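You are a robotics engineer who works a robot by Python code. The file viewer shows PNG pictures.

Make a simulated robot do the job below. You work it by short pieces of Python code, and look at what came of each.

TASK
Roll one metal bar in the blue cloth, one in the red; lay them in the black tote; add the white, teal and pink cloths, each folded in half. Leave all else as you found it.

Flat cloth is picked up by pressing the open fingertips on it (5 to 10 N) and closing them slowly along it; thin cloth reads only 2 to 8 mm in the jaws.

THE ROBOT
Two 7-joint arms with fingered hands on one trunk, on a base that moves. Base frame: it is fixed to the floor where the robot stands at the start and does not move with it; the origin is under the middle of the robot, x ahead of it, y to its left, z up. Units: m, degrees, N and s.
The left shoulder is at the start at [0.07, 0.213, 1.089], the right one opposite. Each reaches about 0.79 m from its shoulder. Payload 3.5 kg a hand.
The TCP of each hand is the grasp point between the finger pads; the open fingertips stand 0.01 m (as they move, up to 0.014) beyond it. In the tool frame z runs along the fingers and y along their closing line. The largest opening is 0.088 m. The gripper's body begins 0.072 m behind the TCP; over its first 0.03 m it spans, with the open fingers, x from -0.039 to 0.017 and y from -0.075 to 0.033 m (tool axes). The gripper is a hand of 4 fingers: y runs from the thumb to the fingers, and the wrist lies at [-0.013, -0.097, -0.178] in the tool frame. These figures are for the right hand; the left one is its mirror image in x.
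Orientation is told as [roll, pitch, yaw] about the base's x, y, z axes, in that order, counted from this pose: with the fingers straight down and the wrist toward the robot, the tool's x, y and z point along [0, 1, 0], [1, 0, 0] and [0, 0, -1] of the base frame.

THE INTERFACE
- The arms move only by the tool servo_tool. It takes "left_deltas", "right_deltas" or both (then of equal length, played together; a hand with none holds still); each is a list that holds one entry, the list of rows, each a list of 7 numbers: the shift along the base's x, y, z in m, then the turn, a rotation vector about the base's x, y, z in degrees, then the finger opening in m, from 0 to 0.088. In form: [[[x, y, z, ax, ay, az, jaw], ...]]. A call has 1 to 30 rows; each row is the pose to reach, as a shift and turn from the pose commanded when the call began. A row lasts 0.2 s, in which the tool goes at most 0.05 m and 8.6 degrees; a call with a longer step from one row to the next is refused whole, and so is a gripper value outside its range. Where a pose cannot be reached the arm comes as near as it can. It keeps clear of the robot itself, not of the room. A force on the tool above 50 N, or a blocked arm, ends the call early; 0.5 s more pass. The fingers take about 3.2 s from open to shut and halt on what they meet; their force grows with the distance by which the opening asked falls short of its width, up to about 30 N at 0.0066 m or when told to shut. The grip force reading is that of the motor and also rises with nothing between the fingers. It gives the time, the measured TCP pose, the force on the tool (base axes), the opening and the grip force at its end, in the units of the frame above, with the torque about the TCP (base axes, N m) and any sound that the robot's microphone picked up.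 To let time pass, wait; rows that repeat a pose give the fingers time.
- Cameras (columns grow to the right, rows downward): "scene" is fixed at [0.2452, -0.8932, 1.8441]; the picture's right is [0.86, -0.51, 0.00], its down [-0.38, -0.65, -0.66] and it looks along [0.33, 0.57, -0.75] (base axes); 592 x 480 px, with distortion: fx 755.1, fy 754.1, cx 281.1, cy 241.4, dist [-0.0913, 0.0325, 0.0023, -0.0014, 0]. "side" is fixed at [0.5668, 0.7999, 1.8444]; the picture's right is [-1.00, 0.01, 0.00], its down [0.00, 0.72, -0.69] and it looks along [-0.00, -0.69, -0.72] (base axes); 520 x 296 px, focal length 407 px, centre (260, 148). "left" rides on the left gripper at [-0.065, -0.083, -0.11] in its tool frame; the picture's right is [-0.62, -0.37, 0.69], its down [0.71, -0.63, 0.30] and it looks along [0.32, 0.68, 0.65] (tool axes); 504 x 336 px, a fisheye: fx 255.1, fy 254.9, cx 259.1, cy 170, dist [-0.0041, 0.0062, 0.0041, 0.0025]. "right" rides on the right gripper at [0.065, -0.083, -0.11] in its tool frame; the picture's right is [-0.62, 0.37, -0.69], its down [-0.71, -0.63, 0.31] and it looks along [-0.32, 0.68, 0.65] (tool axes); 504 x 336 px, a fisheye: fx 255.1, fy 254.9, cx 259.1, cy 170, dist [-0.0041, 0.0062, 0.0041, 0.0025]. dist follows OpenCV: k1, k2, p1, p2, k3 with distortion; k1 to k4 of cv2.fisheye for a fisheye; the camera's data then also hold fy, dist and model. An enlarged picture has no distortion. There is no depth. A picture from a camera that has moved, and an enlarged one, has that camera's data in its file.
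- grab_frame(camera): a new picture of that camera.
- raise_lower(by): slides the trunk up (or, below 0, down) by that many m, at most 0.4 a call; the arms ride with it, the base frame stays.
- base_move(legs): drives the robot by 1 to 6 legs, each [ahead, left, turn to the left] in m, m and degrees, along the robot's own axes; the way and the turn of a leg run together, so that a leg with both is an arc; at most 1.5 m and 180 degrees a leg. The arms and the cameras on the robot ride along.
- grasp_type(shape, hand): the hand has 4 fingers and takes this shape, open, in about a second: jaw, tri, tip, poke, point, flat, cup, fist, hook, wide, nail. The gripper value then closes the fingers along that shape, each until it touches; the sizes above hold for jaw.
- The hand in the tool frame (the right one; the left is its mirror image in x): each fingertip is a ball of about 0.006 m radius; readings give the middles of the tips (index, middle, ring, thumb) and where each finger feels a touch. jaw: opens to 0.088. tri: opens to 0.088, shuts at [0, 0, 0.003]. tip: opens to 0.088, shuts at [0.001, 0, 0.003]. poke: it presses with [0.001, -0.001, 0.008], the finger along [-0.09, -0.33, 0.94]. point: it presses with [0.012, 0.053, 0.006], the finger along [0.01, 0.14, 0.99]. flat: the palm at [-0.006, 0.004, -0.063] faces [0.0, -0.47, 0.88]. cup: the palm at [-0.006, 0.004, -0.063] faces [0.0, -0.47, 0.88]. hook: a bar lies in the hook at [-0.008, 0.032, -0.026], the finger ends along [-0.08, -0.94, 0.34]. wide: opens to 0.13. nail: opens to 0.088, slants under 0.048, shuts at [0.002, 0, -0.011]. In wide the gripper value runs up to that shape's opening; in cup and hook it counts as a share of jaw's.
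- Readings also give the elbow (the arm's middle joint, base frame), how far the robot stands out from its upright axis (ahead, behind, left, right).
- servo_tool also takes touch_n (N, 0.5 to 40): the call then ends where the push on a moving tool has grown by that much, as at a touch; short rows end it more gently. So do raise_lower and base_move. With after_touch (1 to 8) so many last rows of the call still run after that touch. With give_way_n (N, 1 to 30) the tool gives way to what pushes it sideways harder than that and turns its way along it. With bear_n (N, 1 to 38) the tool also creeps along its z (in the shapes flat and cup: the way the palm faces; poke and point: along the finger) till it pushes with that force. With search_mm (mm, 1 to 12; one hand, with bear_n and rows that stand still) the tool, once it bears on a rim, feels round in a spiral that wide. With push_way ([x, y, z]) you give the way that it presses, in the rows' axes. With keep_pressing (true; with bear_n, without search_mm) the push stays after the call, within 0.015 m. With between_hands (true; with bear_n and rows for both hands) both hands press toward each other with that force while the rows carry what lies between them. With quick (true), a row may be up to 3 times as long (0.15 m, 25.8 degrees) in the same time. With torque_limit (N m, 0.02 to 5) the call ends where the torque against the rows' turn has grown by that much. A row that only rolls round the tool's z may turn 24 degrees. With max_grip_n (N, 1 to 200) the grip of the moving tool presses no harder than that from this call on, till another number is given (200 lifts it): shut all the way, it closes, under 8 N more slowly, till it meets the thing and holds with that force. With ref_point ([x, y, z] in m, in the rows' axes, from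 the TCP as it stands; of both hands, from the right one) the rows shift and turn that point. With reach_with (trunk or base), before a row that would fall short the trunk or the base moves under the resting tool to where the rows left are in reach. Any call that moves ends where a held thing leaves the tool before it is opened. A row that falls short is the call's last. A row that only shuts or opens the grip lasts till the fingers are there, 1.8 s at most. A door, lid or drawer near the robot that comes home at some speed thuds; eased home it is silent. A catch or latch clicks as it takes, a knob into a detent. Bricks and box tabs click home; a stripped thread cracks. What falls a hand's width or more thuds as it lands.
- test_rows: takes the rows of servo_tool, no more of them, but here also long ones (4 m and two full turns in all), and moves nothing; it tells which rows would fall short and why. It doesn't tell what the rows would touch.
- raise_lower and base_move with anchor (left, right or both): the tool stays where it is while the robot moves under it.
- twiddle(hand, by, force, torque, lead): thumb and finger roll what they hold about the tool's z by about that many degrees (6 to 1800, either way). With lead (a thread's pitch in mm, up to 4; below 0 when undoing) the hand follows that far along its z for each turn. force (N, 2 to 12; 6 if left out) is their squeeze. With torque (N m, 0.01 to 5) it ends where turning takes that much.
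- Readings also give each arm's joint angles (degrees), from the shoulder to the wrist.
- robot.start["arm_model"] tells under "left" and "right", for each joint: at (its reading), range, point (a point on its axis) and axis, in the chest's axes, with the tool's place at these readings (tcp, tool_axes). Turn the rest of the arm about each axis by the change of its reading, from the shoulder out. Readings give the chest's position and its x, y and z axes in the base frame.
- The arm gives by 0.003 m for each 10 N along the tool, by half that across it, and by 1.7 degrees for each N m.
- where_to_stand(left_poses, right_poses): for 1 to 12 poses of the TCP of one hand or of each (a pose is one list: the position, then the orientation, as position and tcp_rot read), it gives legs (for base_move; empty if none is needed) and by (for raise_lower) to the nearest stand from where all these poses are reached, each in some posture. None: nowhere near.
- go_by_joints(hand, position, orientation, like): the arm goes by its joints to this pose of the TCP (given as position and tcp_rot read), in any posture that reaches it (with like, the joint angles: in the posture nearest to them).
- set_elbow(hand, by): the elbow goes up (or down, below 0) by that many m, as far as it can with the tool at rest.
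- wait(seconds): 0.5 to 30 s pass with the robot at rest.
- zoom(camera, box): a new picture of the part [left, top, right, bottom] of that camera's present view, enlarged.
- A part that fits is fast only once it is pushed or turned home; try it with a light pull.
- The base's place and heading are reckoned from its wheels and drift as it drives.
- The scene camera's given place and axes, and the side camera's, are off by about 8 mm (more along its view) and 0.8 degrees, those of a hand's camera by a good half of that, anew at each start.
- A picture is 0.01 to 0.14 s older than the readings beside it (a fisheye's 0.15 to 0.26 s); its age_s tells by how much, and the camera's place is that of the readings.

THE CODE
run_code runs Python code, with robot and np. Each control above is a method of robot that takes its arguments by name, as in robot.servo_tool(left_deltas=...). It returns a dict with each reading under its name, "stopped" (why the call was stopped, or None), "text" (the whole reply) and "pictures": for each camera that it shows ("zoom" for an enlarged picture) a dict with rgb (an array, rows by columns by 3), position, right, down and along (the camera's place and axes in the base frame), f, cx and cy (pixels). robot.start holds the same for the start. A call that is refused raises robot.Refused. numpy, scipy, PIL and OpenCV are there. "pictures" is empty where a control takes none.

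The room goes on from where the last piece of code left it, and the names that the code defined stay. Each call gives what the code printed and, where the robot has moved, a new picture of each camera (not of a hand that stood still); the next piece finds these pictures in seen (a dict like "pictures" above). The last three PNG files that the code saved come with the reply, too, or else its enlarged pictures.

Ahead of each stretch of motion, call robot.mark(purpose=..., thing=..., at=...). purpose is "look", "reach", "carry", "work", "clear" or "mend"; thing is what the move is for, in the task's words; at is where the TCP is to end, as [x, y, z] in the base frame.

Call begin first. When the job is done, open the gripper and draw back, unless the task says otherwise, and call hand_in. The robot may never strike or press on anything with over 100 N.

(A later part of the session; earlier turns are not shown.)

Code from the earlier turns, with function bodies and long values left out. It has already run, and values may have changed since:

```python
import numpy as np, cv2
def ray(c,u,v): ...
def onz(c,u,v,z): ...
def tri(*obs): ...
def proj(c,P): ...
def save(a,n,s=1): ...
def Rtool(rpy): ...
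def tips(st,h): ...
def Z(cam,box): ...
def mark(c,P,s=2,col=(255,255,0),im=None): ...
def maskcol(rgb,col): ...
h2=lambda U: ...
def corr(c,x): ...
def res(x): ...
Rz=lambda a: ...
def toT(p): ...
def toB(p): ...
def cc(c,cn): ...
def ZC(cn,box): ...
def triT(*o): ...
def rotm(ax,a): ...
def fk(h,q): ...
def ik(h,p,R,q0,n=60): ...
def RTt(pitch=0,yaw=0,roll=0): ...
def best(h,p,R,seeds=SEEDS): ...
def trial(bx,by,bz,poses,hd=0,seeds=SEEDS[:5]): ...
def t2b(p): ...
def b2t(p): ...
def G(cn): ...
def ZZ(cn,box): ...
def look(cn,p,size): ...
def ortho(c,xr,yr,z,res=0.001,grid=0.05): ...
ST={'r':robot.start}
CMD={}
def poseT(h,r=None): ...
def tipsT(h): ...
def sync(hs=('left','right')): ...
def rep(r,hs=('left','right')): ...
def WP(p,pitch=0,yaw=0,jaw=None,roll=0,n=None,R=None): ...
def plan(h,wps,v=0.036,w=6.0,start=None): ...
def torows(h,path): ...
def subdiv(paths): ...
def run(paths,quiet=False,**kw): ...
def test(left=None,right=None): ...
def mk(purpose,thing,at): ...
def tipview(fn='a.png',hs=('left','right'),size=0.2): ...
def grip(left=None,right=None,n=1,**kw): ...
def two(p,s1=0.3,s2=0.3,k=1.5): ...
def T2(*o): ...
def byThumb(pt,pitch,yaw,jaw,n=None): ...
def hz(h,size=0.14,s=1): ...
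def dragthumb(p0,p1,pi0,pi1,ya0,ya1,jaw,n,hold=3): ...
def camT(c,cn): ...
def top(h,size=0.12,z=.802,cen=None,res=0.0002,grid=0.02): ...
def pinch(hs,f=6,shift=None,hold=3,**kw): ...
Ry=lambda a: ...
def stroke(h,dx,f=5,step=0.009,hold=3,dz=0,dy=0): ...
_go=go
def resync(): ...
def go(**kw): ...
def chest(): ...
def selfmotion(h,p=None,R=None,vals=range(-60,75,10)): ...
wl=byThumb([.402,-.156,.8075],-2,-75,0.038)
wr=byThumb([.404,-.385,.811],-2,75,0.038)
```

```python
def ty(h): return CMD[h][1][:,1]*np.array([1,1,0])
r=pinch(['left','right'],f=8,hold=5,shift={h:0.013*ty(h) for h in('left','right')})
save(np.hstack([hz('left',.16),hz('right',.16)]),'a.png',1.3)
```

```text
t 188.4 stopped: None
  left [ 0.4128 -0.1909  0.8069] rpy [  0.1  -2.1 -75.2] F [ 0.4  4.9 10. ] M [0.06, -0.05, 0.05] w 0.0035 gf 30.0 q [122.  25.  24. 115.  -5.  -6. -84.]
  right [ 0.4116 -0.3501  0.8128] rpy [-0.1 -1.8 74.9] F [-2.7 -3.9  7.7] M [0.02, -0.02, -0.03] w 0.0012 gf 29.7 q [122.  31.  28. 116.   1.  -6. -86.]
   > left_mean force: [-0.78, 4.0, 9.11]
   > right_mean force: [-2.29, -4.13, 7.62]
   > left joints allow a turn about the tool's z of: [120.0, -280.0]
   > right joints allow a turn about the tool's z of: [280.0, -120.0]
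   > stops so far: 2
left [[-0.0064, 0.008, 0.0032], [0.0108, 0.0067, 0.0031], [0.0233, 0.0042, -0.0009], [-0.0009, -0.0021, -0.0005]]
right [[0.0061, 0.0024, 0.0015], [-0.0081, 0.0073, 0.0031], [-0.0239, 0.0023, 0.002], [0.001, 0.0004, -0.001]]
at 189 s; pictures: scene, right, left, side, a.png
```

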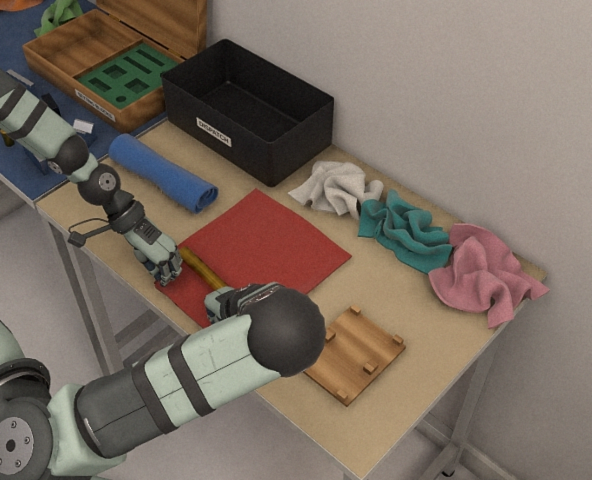

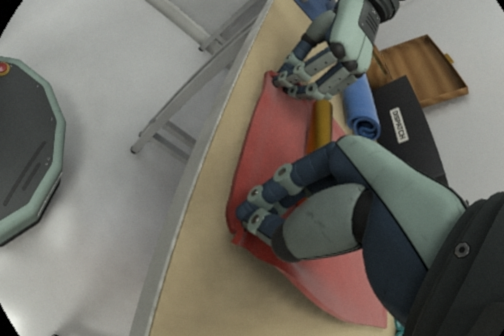

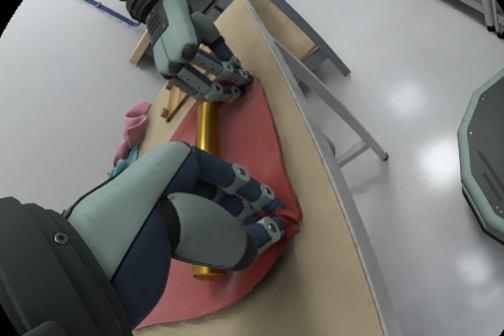

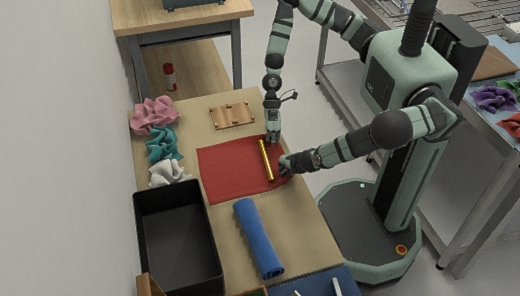

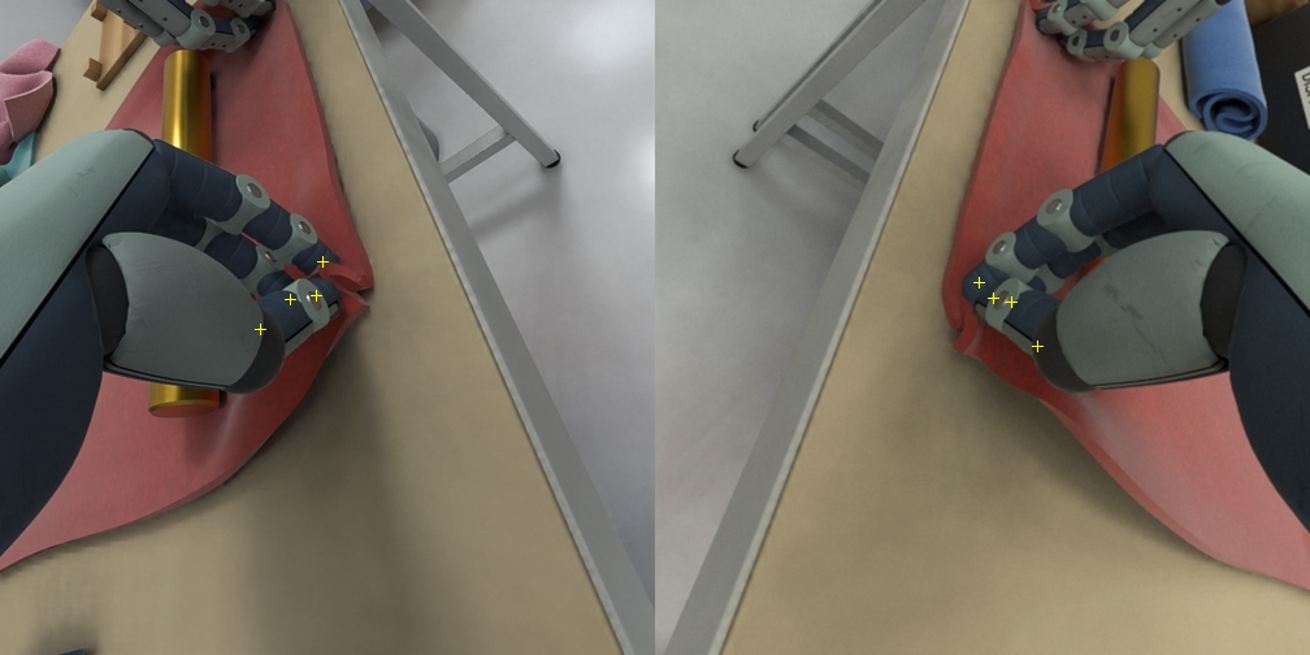

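```python
RL=CMD['left'][1].copy();RR=CMD['right'][1].copy()
CMD['left'][2]=0.;CMD['right'][2]=0.
mk('work','red cloth: fold the edge over the bar',[.53,-.352,.825])
r=_go(left=[WP([.418,-.189,.832],R=Ry(1)@RL,n=3)],right=[WP([.419,-.351,.838],R=Ry(1)@RR,n=3)])
save(np.hstack([hz('left',.16),hz('right',.16)]),'a.png',1.3)
save(look('side',[.44,-.27,.82],0.4)['rgb'],'b.png',2)
```

```text
t 189.7 stopped: stopped in row 3 (right hand): the held thing left the tool; the commanded pose is now the measured one
  left [ 0.4161 -0.1906  0.8255] rpy [ -0.8  -1.8 -75.2] F [ 0.5 -0.4 -0.6] M [0.03, -0.03, 0.02] w 0.002 gf 30.0 q [126.  25.  25. 115.  -4.  -9. -81.]
  right [ 0.4183 -0.3503  0.8321] rpy [ 0.6 -1.5 74.9] F [0.2 0.5 0.2] M [-0.07, 0.01, 0.01] w 0.0 gf 27.7 q [125.  31.  28. 116.   2. -10. -84.]
   > left joints allow a turn about the tool's z of: [120.0, -280.0]
   > right joints allow a turn about the tool's z of: [280.0, -120.0]
   > stops so far: 2
   > stopped in row 3 (right hand): the held thing left the tool; the commanded pose is now the measured one
at 190 s; pictures: scene, right, left, side, a.png, b.png
```

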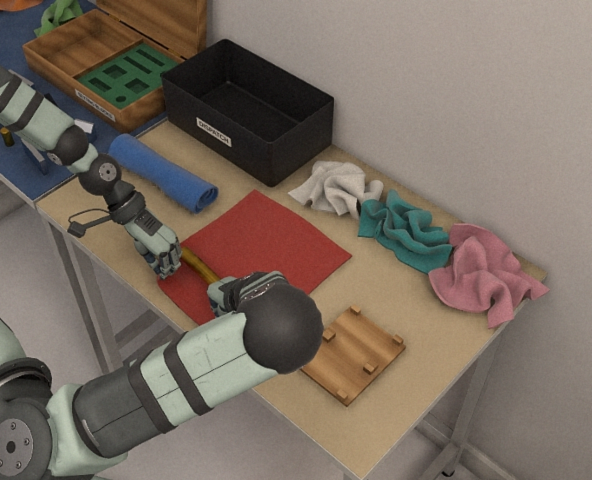

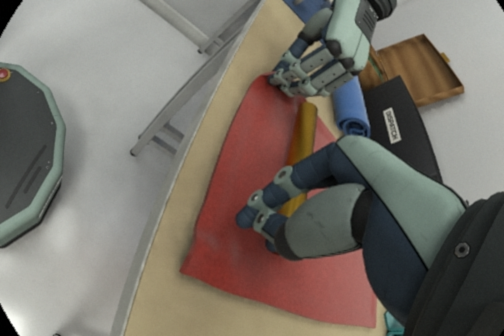

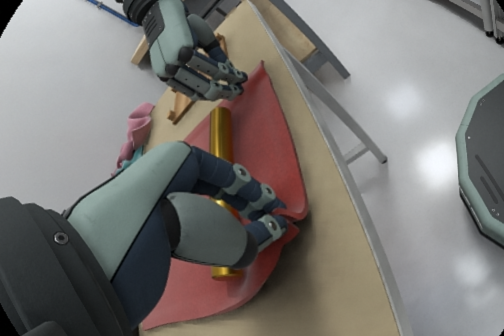

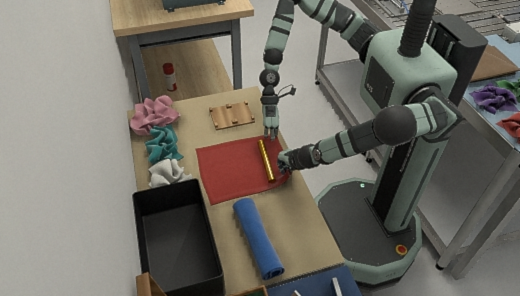

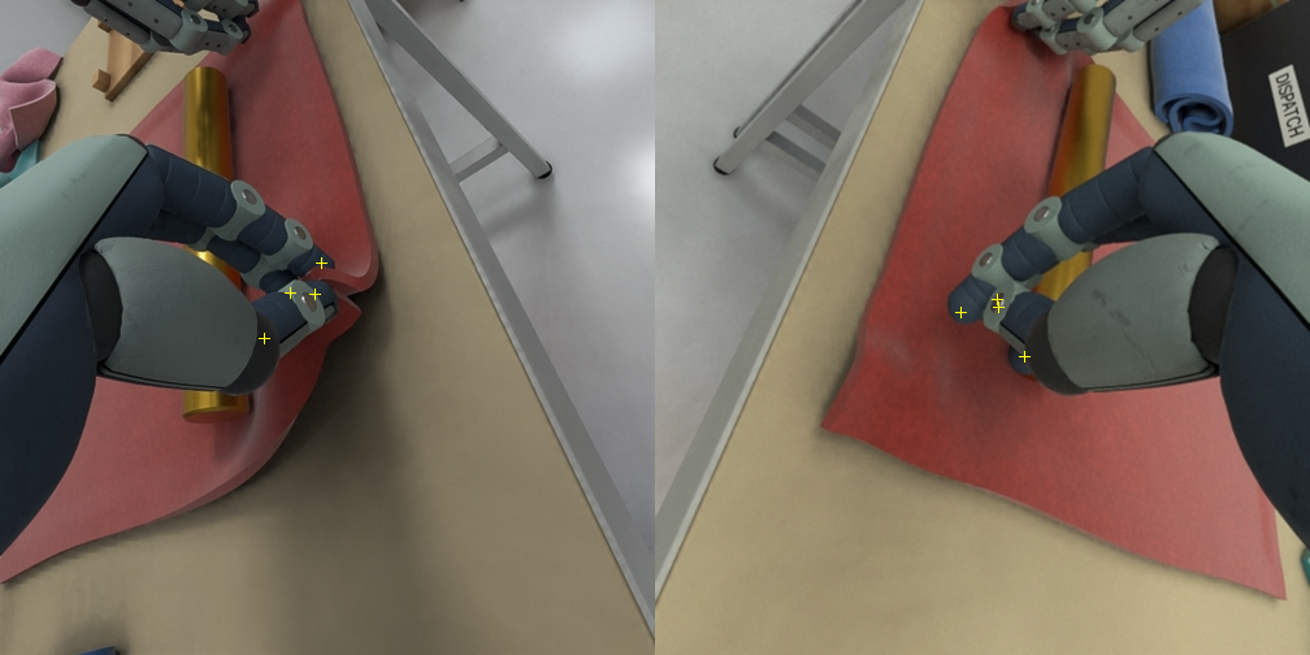

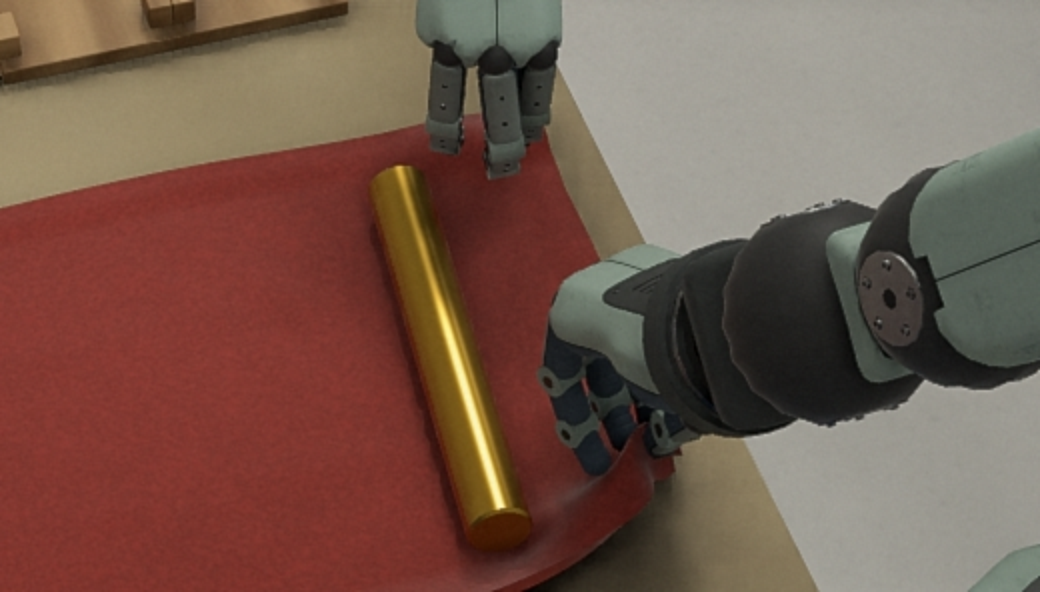

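```python
CMD['left'][2]=0.
save(top('right',z=.804,size=0.14,cen=[.42,-.355]),'b.png')
save(look('right',[.405,-.365,.804],0.1)['rgb'],'a.png',1.6)
save(look('left',[.405,-.365,.804],0.12)['rgb'],'c.png',1.6)
```

```text
at 190 s; pictures: b.png, a.png, c.png
```

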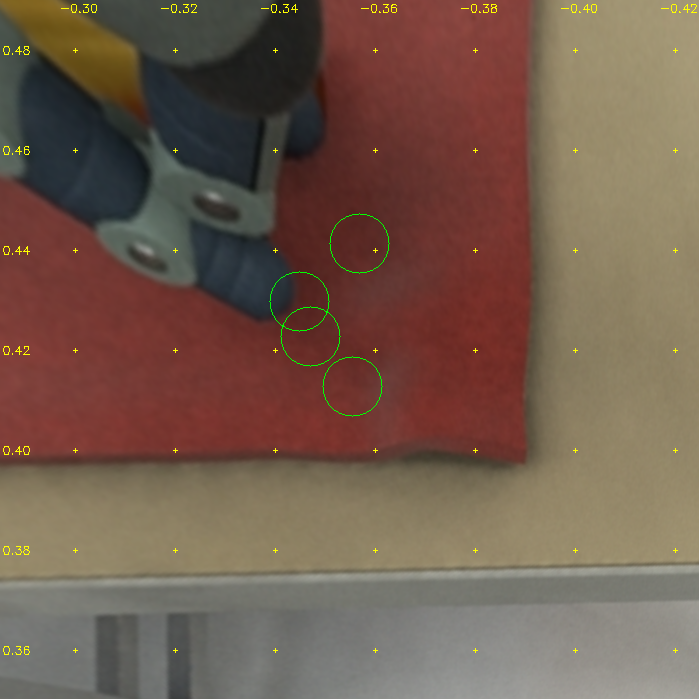

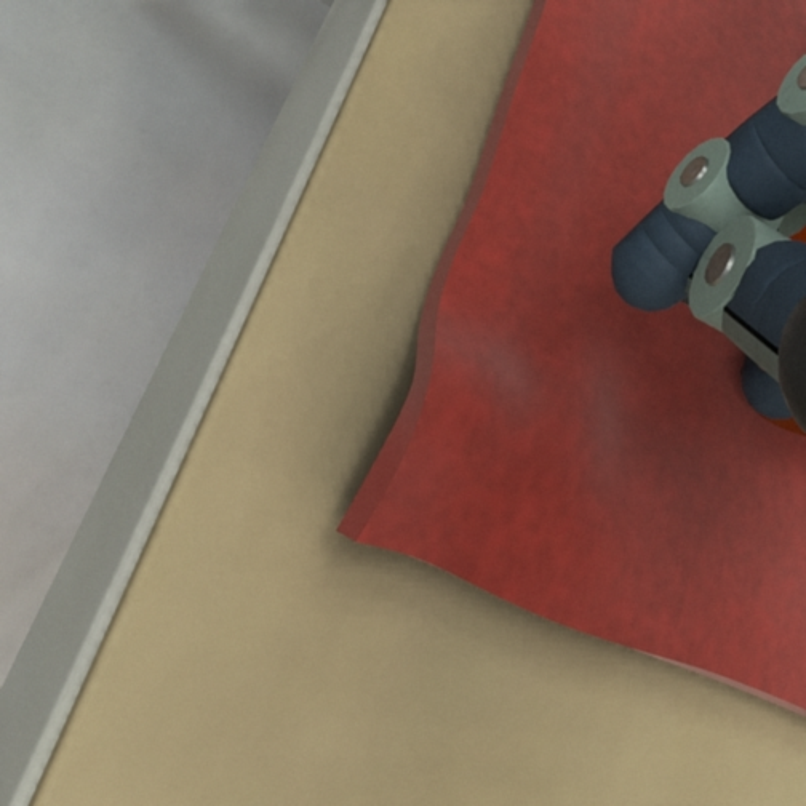

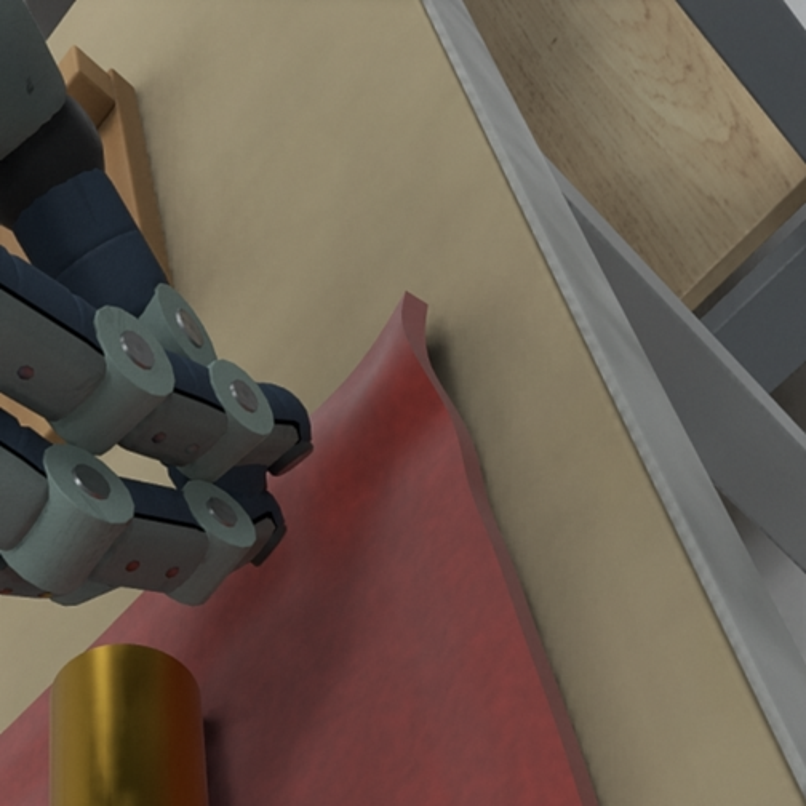

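```python
mk('mend','red cloth: pinch the right near corner again',[.412,-.35,.813])
sync(['right']);CMD['right'][2]=0.0
wr=byThumb([.4055,-.3885,.811],-1,78,0.044)
go(right=[WP(wr['p']+[0,0,.014],R=wr['R'],jaw=.044,n=8),WP(wr['p']+[0,0,.003],R=wr['R'],n=2)],quiet=True)
p,R,j=CMD['right'];d=0.016*ty('right')
r=run({'right':[(p,R,j)]*4+[(p+d*s,R,j*(1-s)) for s in np.linspace(0,0.55,8)[1:]]},bear_n=7)
save(hz('right',.12),'a.png',1.6)
```

```text
t 195.0 stopped: None
  right [ 0.4134 -0.3529  0.8114] rpy [ 0.1 -1.4 78. ] F [-0.9 -4.9 10.4] M [-0.04, -0.04, -0.02] w 0.0172 gf 0.1 q [122.  30.  27. 115.   0. -10. -88.]
   > right_touch: [-, -, -, [0.0036, -0.018, 0.0098]]
   > right joints allow a turn about the tool's z of: [290.0, -120.0]
   > stops so far: 2
at 195 s; pictures: scene, right, side, a.png
```

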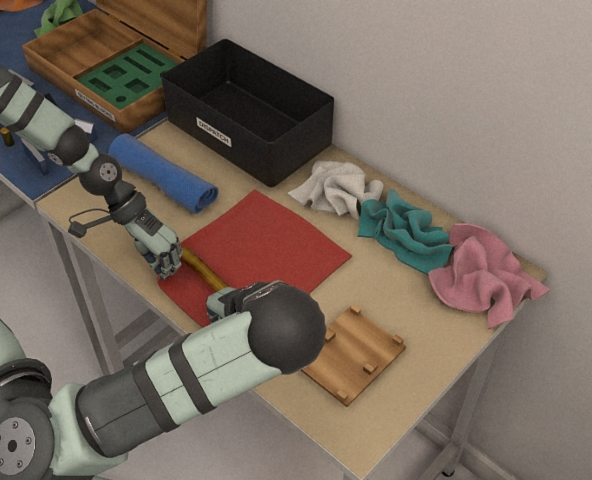

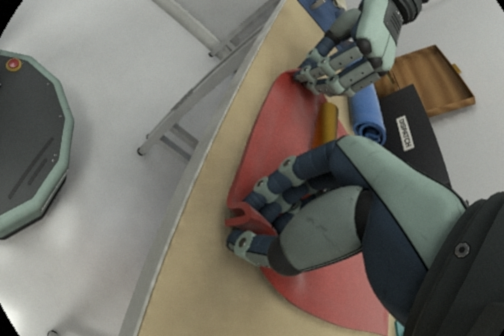

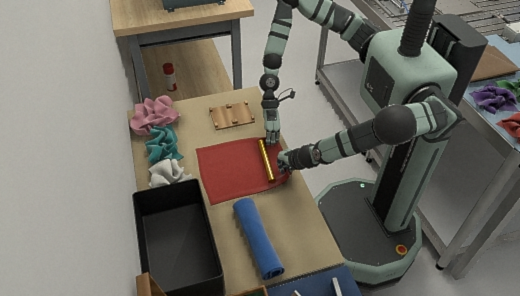

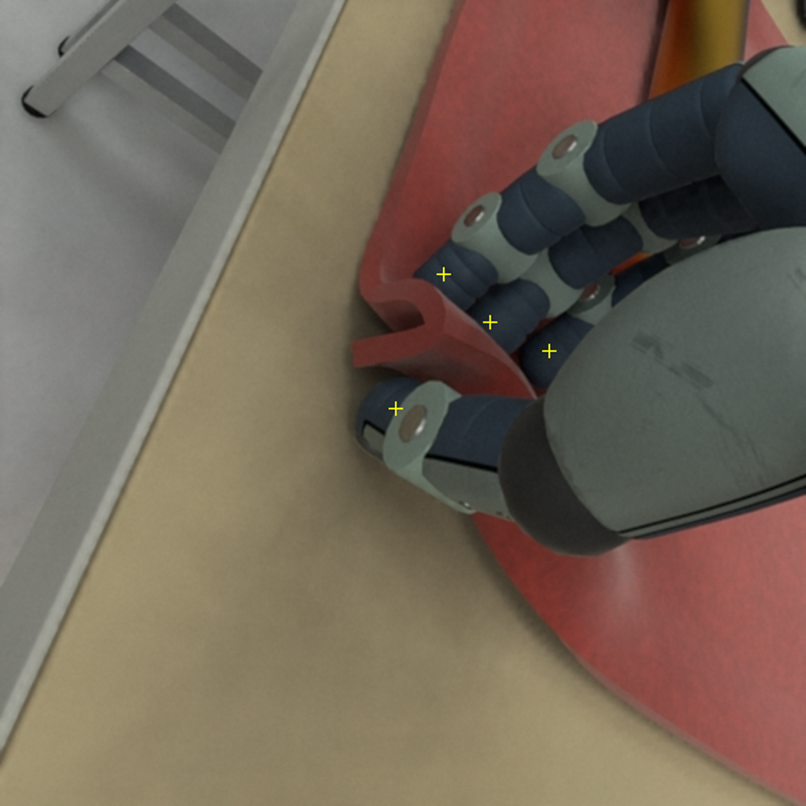

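```python
CMD['right'][2]=0.017
r=pinch(['right'],f=6,hold=0,shift={'right':0.003*ty('right')})
RR=CMD['right'][1].copy();CMD['right'][2]=0.;CMD['left'][2]=0.
mk('work','red cloth: fold the edge over the bar',[.557,-.35,.826])
r=_go(left=[WP([.42,-.190,.832],R=Ry(2)@RL,n=3),WP([.445,-.189,.854],R=Ry(7)@RL,n=3),WP([.48,-.189,.863],R=Ry(13)@RL,n=3)],
     right=[WP([.422,-.351,.835],R=Ry(1)@RR,n=3),WP([.447,-.352,.857],R=Ry(7)@RR,n=3),WP([.482,-.352,.866],R=Ry(13)@RR,n=3)])
save(np.hstack([hz('left',.22),hz('right',.22)]),'a.png',1.3)
save(look('side',[.48,-.27,.82],0.4)['rgb'],'b.png',2)
```

```text
t 197.8 stopped: None
  right [ 0.4139 -0.3492  0.8123] rpy [ 0.1 -1.3 78. ] F [ 0.3 -0.9  5. ] M [-0.02, -0.01, 0.0] w 0.0039 gf 29.4 q [122.  29.  28. 115.   0. -10. -88.]
   > left_mean force: [0.3, -0.08, -0.34]
   > right_mean force: [0.41, -0.88, 6.67]
   > right joints allow a turn about the tool's z of: [280.0, -120.0]
   > stops so far: 2
right [[0.0057, 0.0071, 0.0033], [-0.0085, 0.0078, 0.0031], [-0.0232, 0.0029, 0.0008], [0.0003, -0.0055, 0.0013]]
t 200.1 stopped: None
  left [ 0.4794 -0.1885  0.8638] rpy [-12.3   1.1 -75. ] F [-0.5 -1.   0.1] M [0.13, -0.06, 0.03] w 0.002 gf 30.1 q [122.  21.  29.  91.  -3. -37. -70.]
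  right [ 0.4817 -0.3523  0.8639] rpy [12.5  1.4 78.3] F [-1.   0.7  0.4] M [-0.03, -0.14, -0.06] w 0.0021 gf 29.7 q [120.  24.  32.  89.   2. -41. -76.]
   > left joints allow a turn about the tool's z of: [100.0, -140.0]
   > right joints allow a turn about the tool's z of: [150.0, -90.0]
   > stops so far: 2
at 202 s; pictures: scene, right, left, side, a.png, b.png
```

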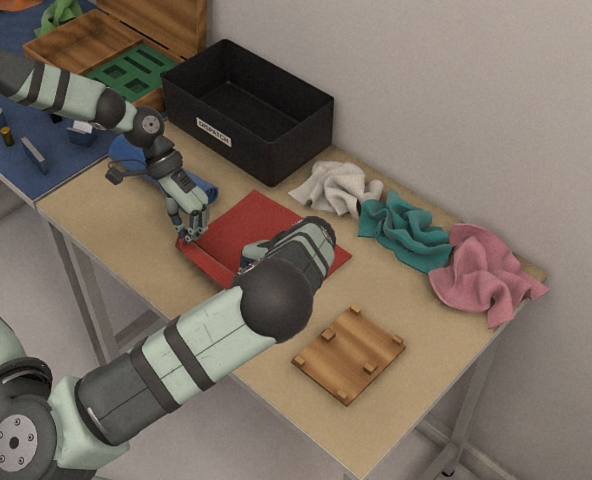

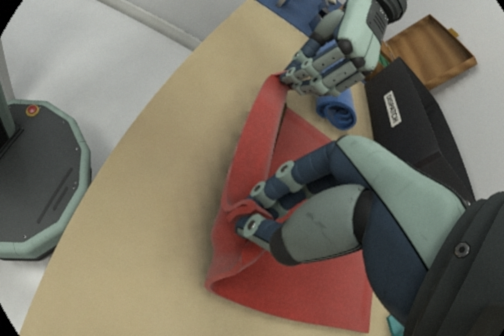

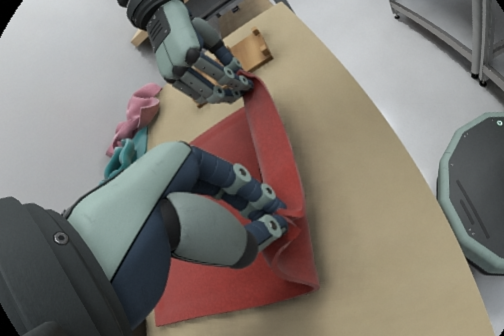

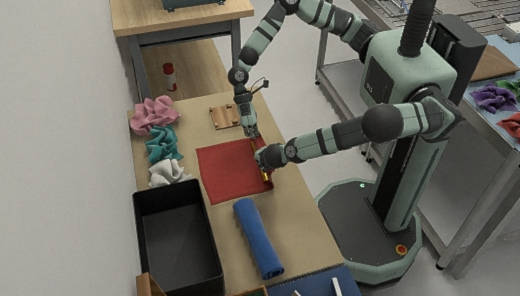

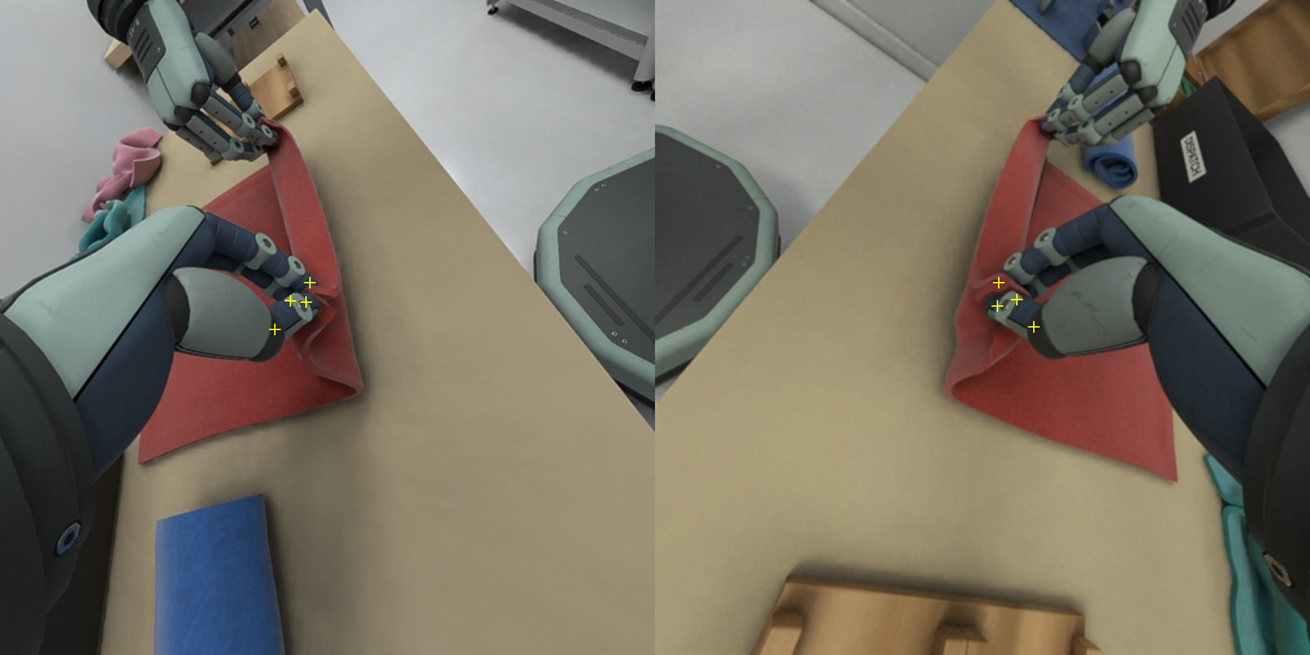

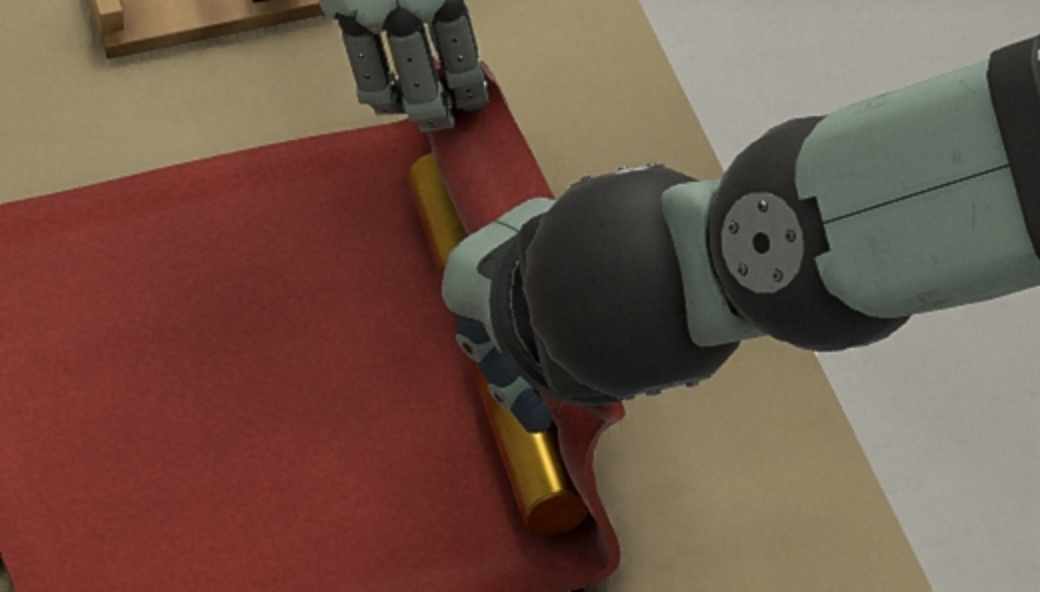

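```python
Lw=[WP([.51,-.189,.857],R=Ry(19)@RL,n=2),WP([.533,-.189,.84],R=Ry(24)@RL,n=3),WP([.538,-.189,.824],R=Ry(27)@RL,n=3)]
Rw=[WP([.512,-.352,.86],R=Ry(19)@RR,n=2),WP([.535,-.352,.843],R=Ry(24)@RR,n=3),WP([.54,-.352,.827],R=Ry(27)@RR,n=3)]
test(left=Lw,right=Rw)
r=go(left=Lw,right=Rw)
save(np.hstack([hz('left',.22),hz('right',.22)]),'a.png',1.3)
save(look('side',[.52,-.27,.82],0.4)['rgb'],'b.png',2)
save(look('scene',[.52,-.2,.82],0.25)['rgb'],'c.png',1.5)
```

```text
test 8 rows: every row is in reach
left fingertips at the last pose, as now bent (base frame): [[0.567, -0.04, 0.823], [0.577, -0.032, 0.818], [0.587, -0.019, 0.813], [0.567, -0.028, 0.825]]
right fingertips at the last pose, as now bent (base frame): [[0.611, -0.178, 0.824], [0.624, -0.178, 0.818], [0.638, -0.183, 0.814], [0.617, -0.19, 0.825]]
t 204.1 stopped: None
  left [ 0.5386 -0.1887  0.8246] rpy [-25.9   4.7 -76. ] F [ 0.  -0.9  0.8] M [0.11, -0.07, 0.0] w 0.0018 gf 29.9 q [ 99.  11.  35.  49.  -4. -67. -63.]
  right [ 0.5407 -0.352   0.8271] rpy [26.6  4.5 78.9] F [-0.   0.6  0.3] M [-0.01, -0.02, 0.0] w 0.002 gf 29.8 q [ 98.  11.  37.  44.   1. -72. -70.]
   > left joints allow a turn about the tool's z of: [10.0, -120.0]
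   > right joints allow a turn about the tool's z of: [120.0, 0.0]
   > stops so far: 2
at 204 s; pictures: scene, right, left, side, a.png, b.png, c.png
```

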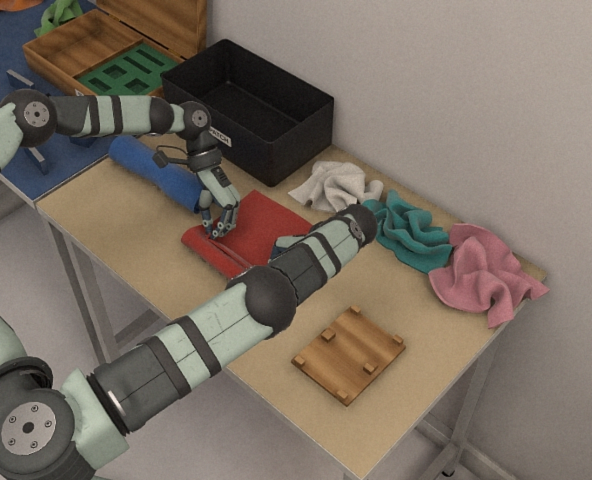

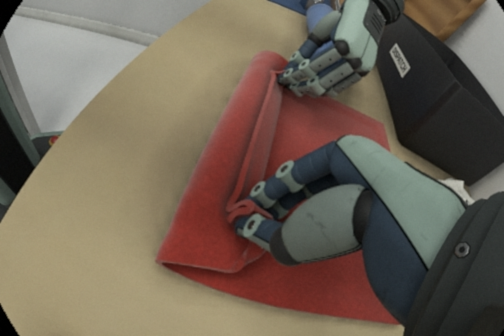

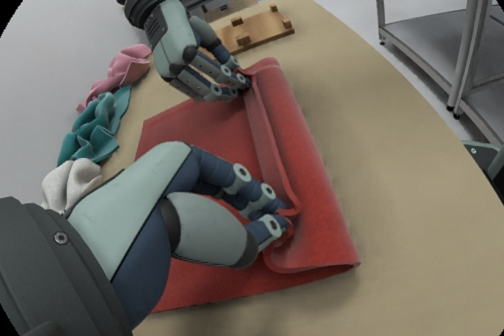

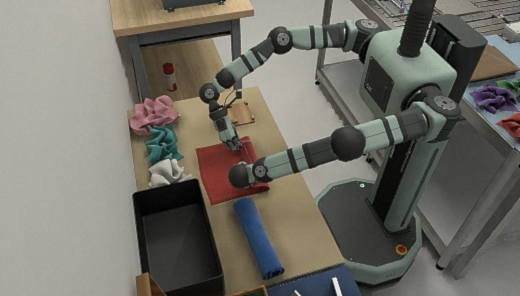

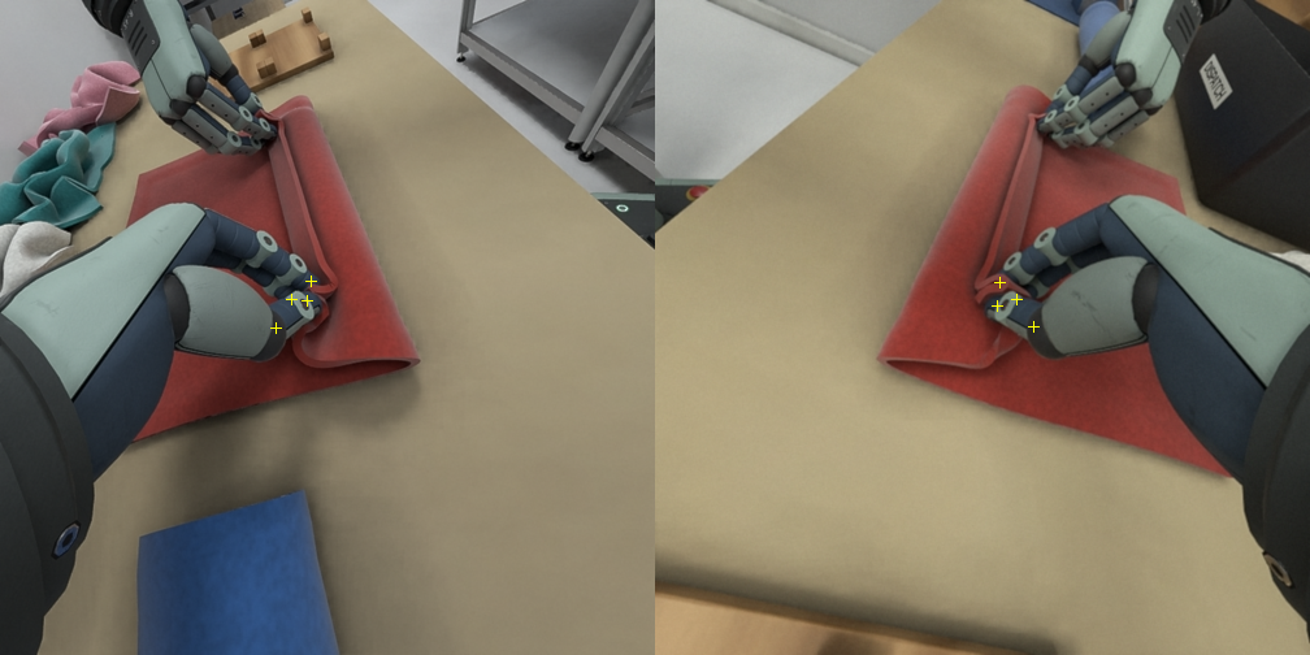

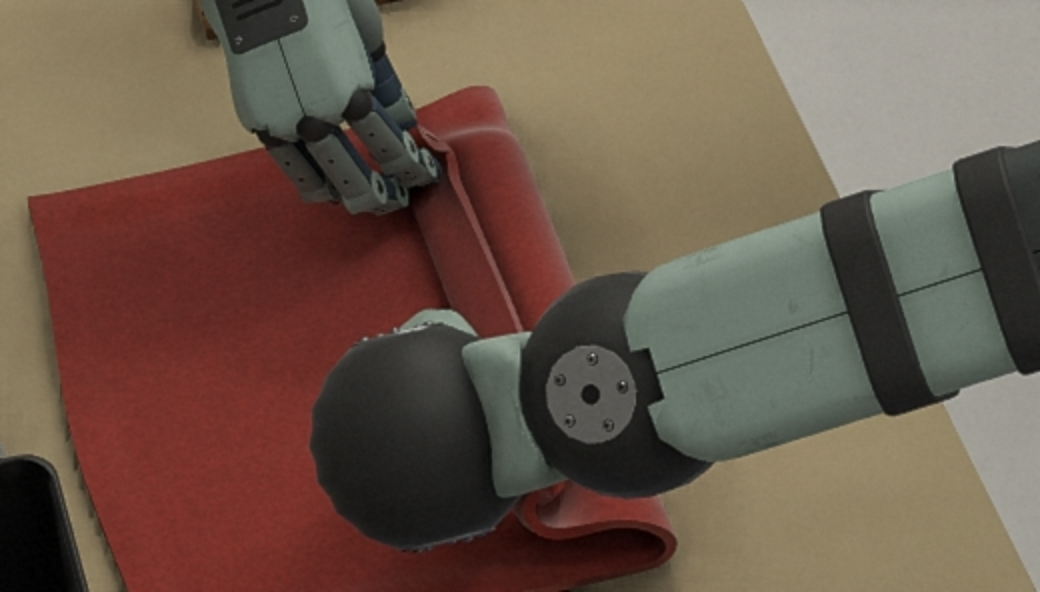

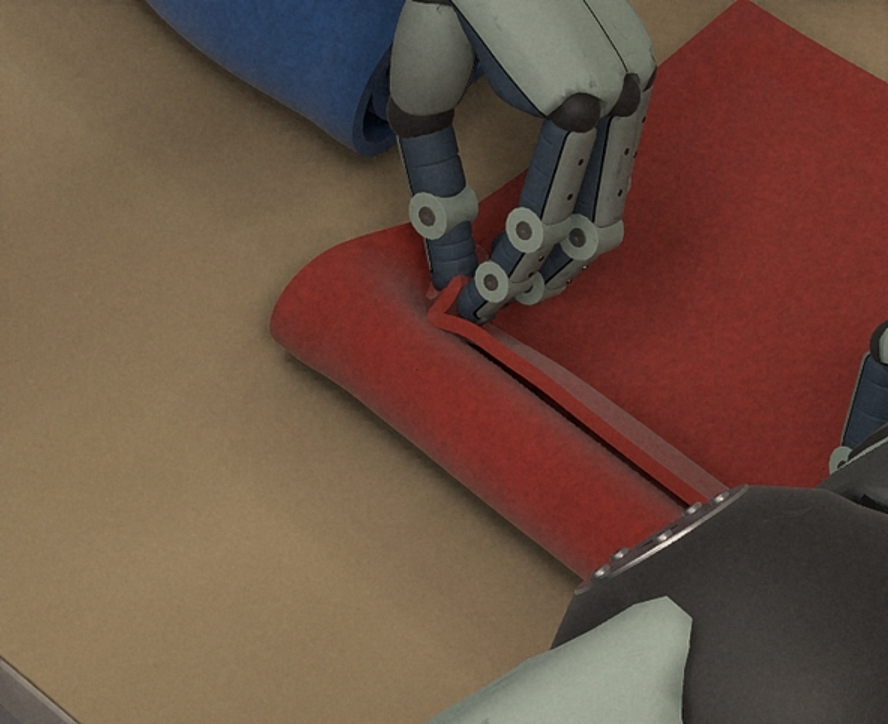

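```python
mk('clear','red cloth corners',[.48,-.33,.88])
go(left=[WP([.541,-.18,.826],R=Ry(26)@RL,jaw=0.03,n=6)],right=[WP([.543,-.361,.829],R=Ry(26)@RR,jaw=0.03,n=6)],quiet=True)
go(left=[WP([.546,-.176,.862],R=Ry(20)@RL,n=3),WP([.49,-.165,.885],pitch=-10,yaw=-28,n=9)],
   right=[WP([.548,-.365,.865],R=Ry(20)@RR,n=3),WP([.48,-.33,.88],pitch=-10,yaw=24,n=9)])
save(ortho(look('side',[.54,-.27,.80],0.5),[.42,.72],[-.44,-.1],.814,res=0.0005),'a.png')
save(look('side',[.53,-.27,.82],0.4)['rgb'],'b.png',2)
save(np.hstack([G('left')['rgb'],G('right')['rgb']]),'c.png',1.3)
```

```text
t 209.4 stopped: None
  left [ 0.4892 -0.1642  0.8858] rpy [  0.  -10.1 -28. ] F [-0.9 -0.2  0.6] M [0.05, -0.05, 0.09] w 0.0272 gf 0.1 q [134.  27.  30. 122.  12.  22. -39.]
  right [ 0.4795 -0.3301  0.8795] rpy [-0.2 -9.5 23.9] F [-0.5 -0.2  0. ] M [0.03, -0.03, -0.01] w 0.0278 gf 0.1 q [130.  21.  39. 123.  25.  28. -25.]
   > left joints allow a turn about the tool's z of: [180.0, -160.0]
   > right joints allow a turn about the tool's z of: [130.0, -180.0]
   > stops so far: 2
at 209 s; pictures: scene, right, left, side, a.png, b.png, c.png
```

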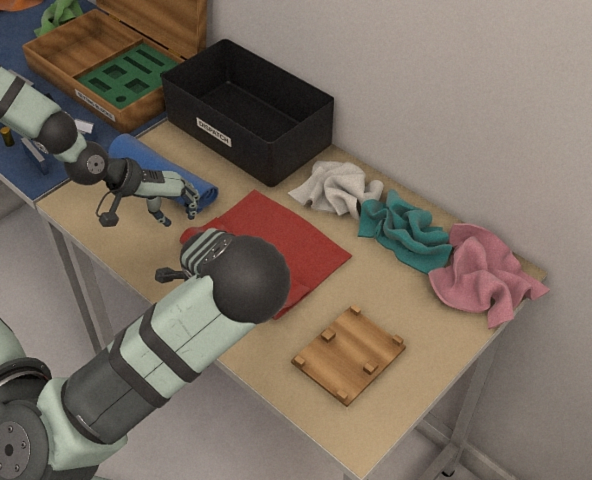

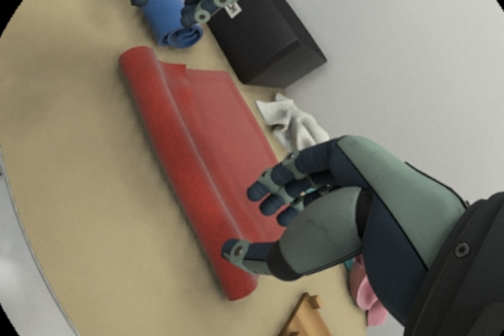

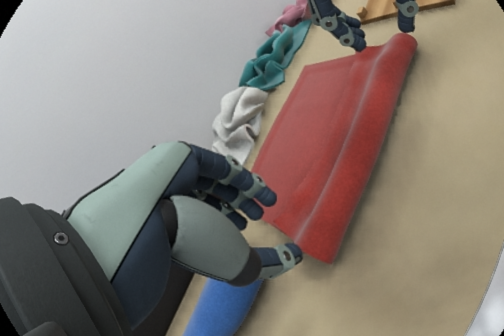

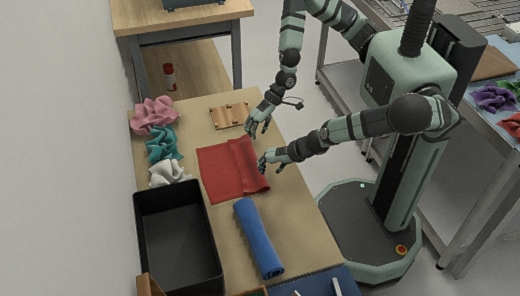

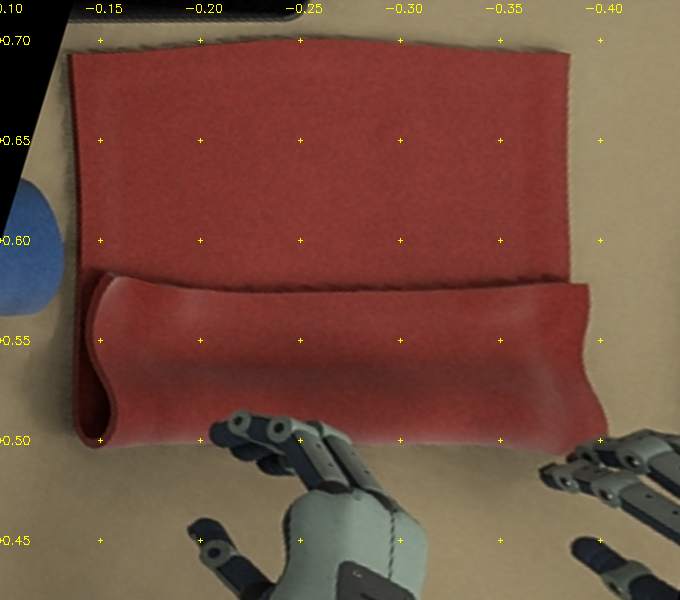

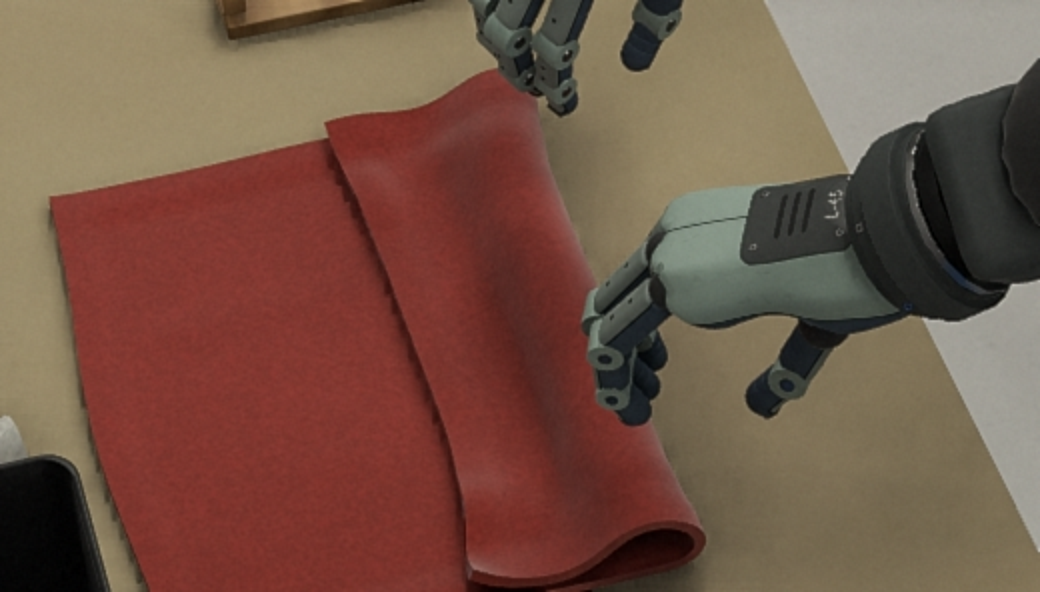

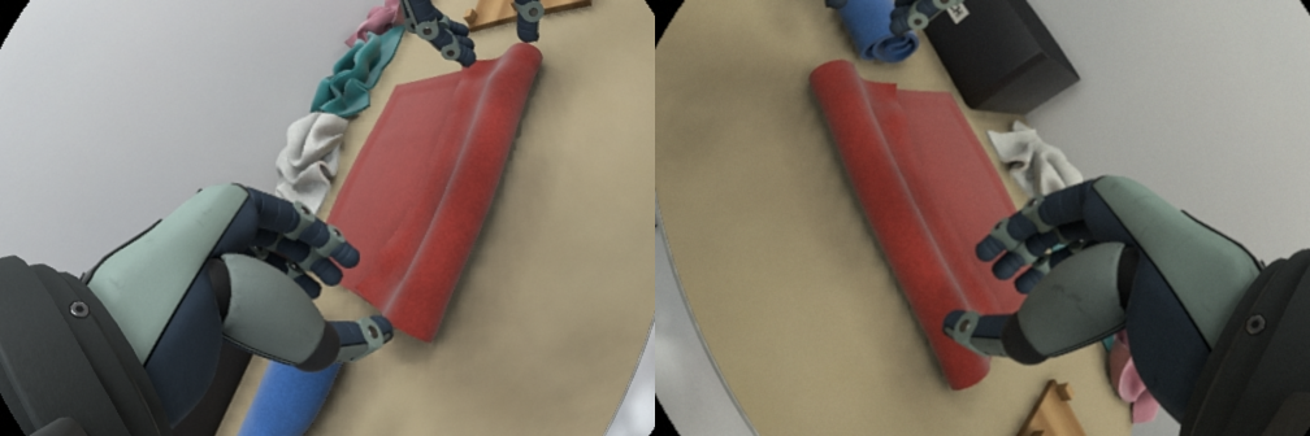

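```python
mk('reach','red roll',[.459,-.285,.784])
r=robot.grasp_type(shape='flat',hand='right');ST['r']=r;CMD['right'][2]=0.088
go(right=[WP([.462,-.292,.825],pitch=-24,yaw=17,n=4),WP([.459,-.285,.787],pitch=-27,yaw=15,n=4)])
print(ST['r']['right_fingertips'])
save(look('side',[.52,-.27,.82],0.4)['rgb'],'b.png',2)
```

```text
t 212.4 stopped: None
  right [ 0.4586 -0.2851  0.7867] rpy [  0.  -26.5  15.2] F [-0.2  0.1  0.2] M [0.0, 0.02, -0.01] w 0.0806 gf 0.0 q [104.   5.  43. 120.  43.  72.   0.]
   > right joints allow a turn about the tool's z of: [0.0, 0.0]
   > stops so far: 2
[[0.0099, 0.0808, -0.0204], [-0.0091, 0.0888, -0.0164], [-0.027, 0.0814, -0.0199], [0.0342, 0.0486, -0.0394]]
at 212 s; pictures: scene, right, side, b.png
```

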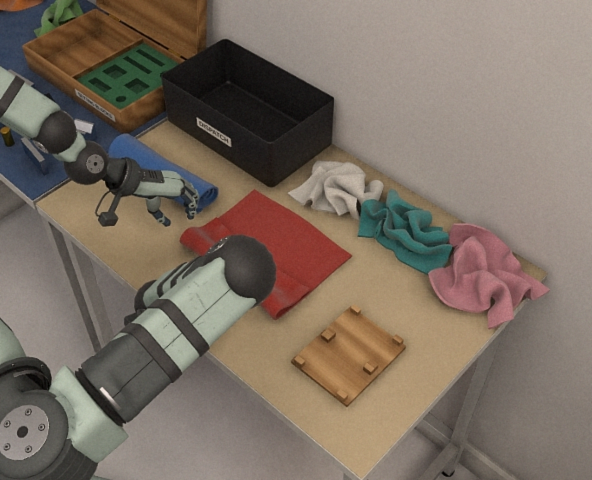

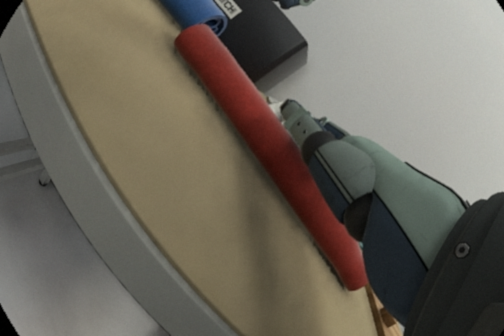

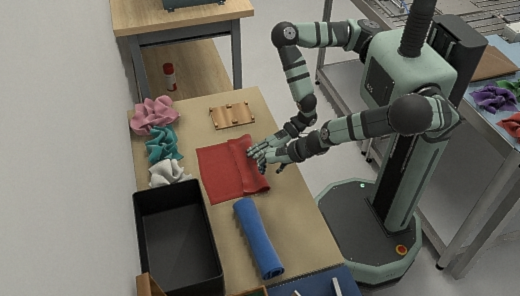

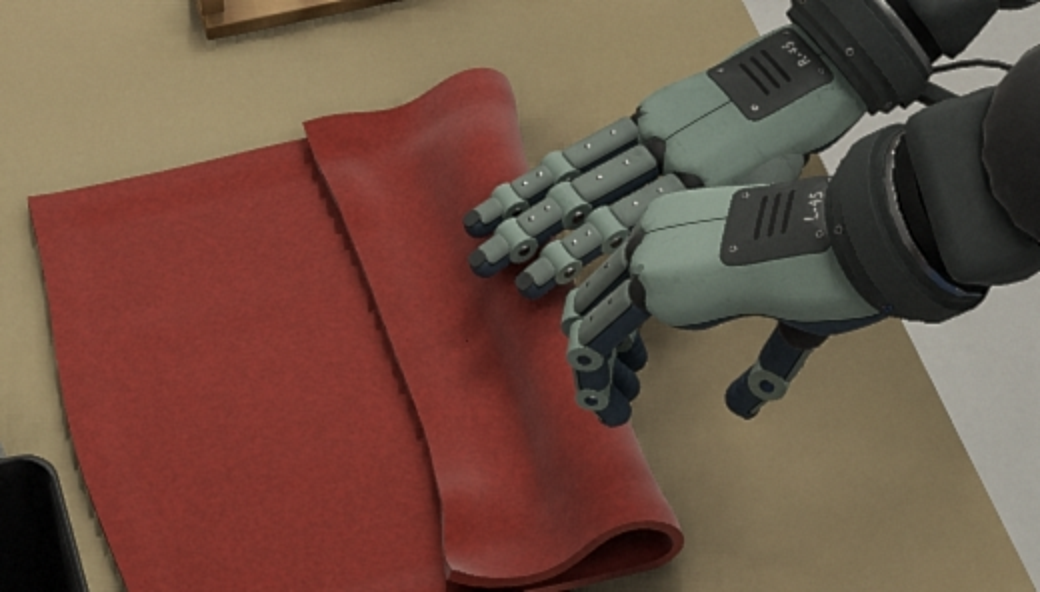

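```python
mk('work','roll the bar in the red cloth',[.52,-.285,.78])
r=stroke('right',0.063,f=5,hold=5)
save(look('side',[.54,-.27,.82],0.4)['rgb'],'b.png',2)
save(ortho(look('side',[.54,-.27,.80],0.5),[.42,.72],[-.44,-.1],.814,res=0.0005),'a.png')
save(look('scene',[.55,-.37,.81],0.16)['rgb'],'c.png',1.5)
```

```text
t 215.5 stopped: None
  right [ 0.5198 -0.2838  0.7761] rpy [  0.7 -27.6  14.7] F [-4.7 -0.3  9.6] M [0.45, -0.18, 0.16] w 0.0 gf 0.1 q [110.  -6.  24. 108.  18.  61.  -3.]
   > right joints allow a turn about the tool's z of: [30.0, -10.0]
   > stops so far: 2
at 215 s; pictures: scene, right, side, b.png, a.png, c.png
```

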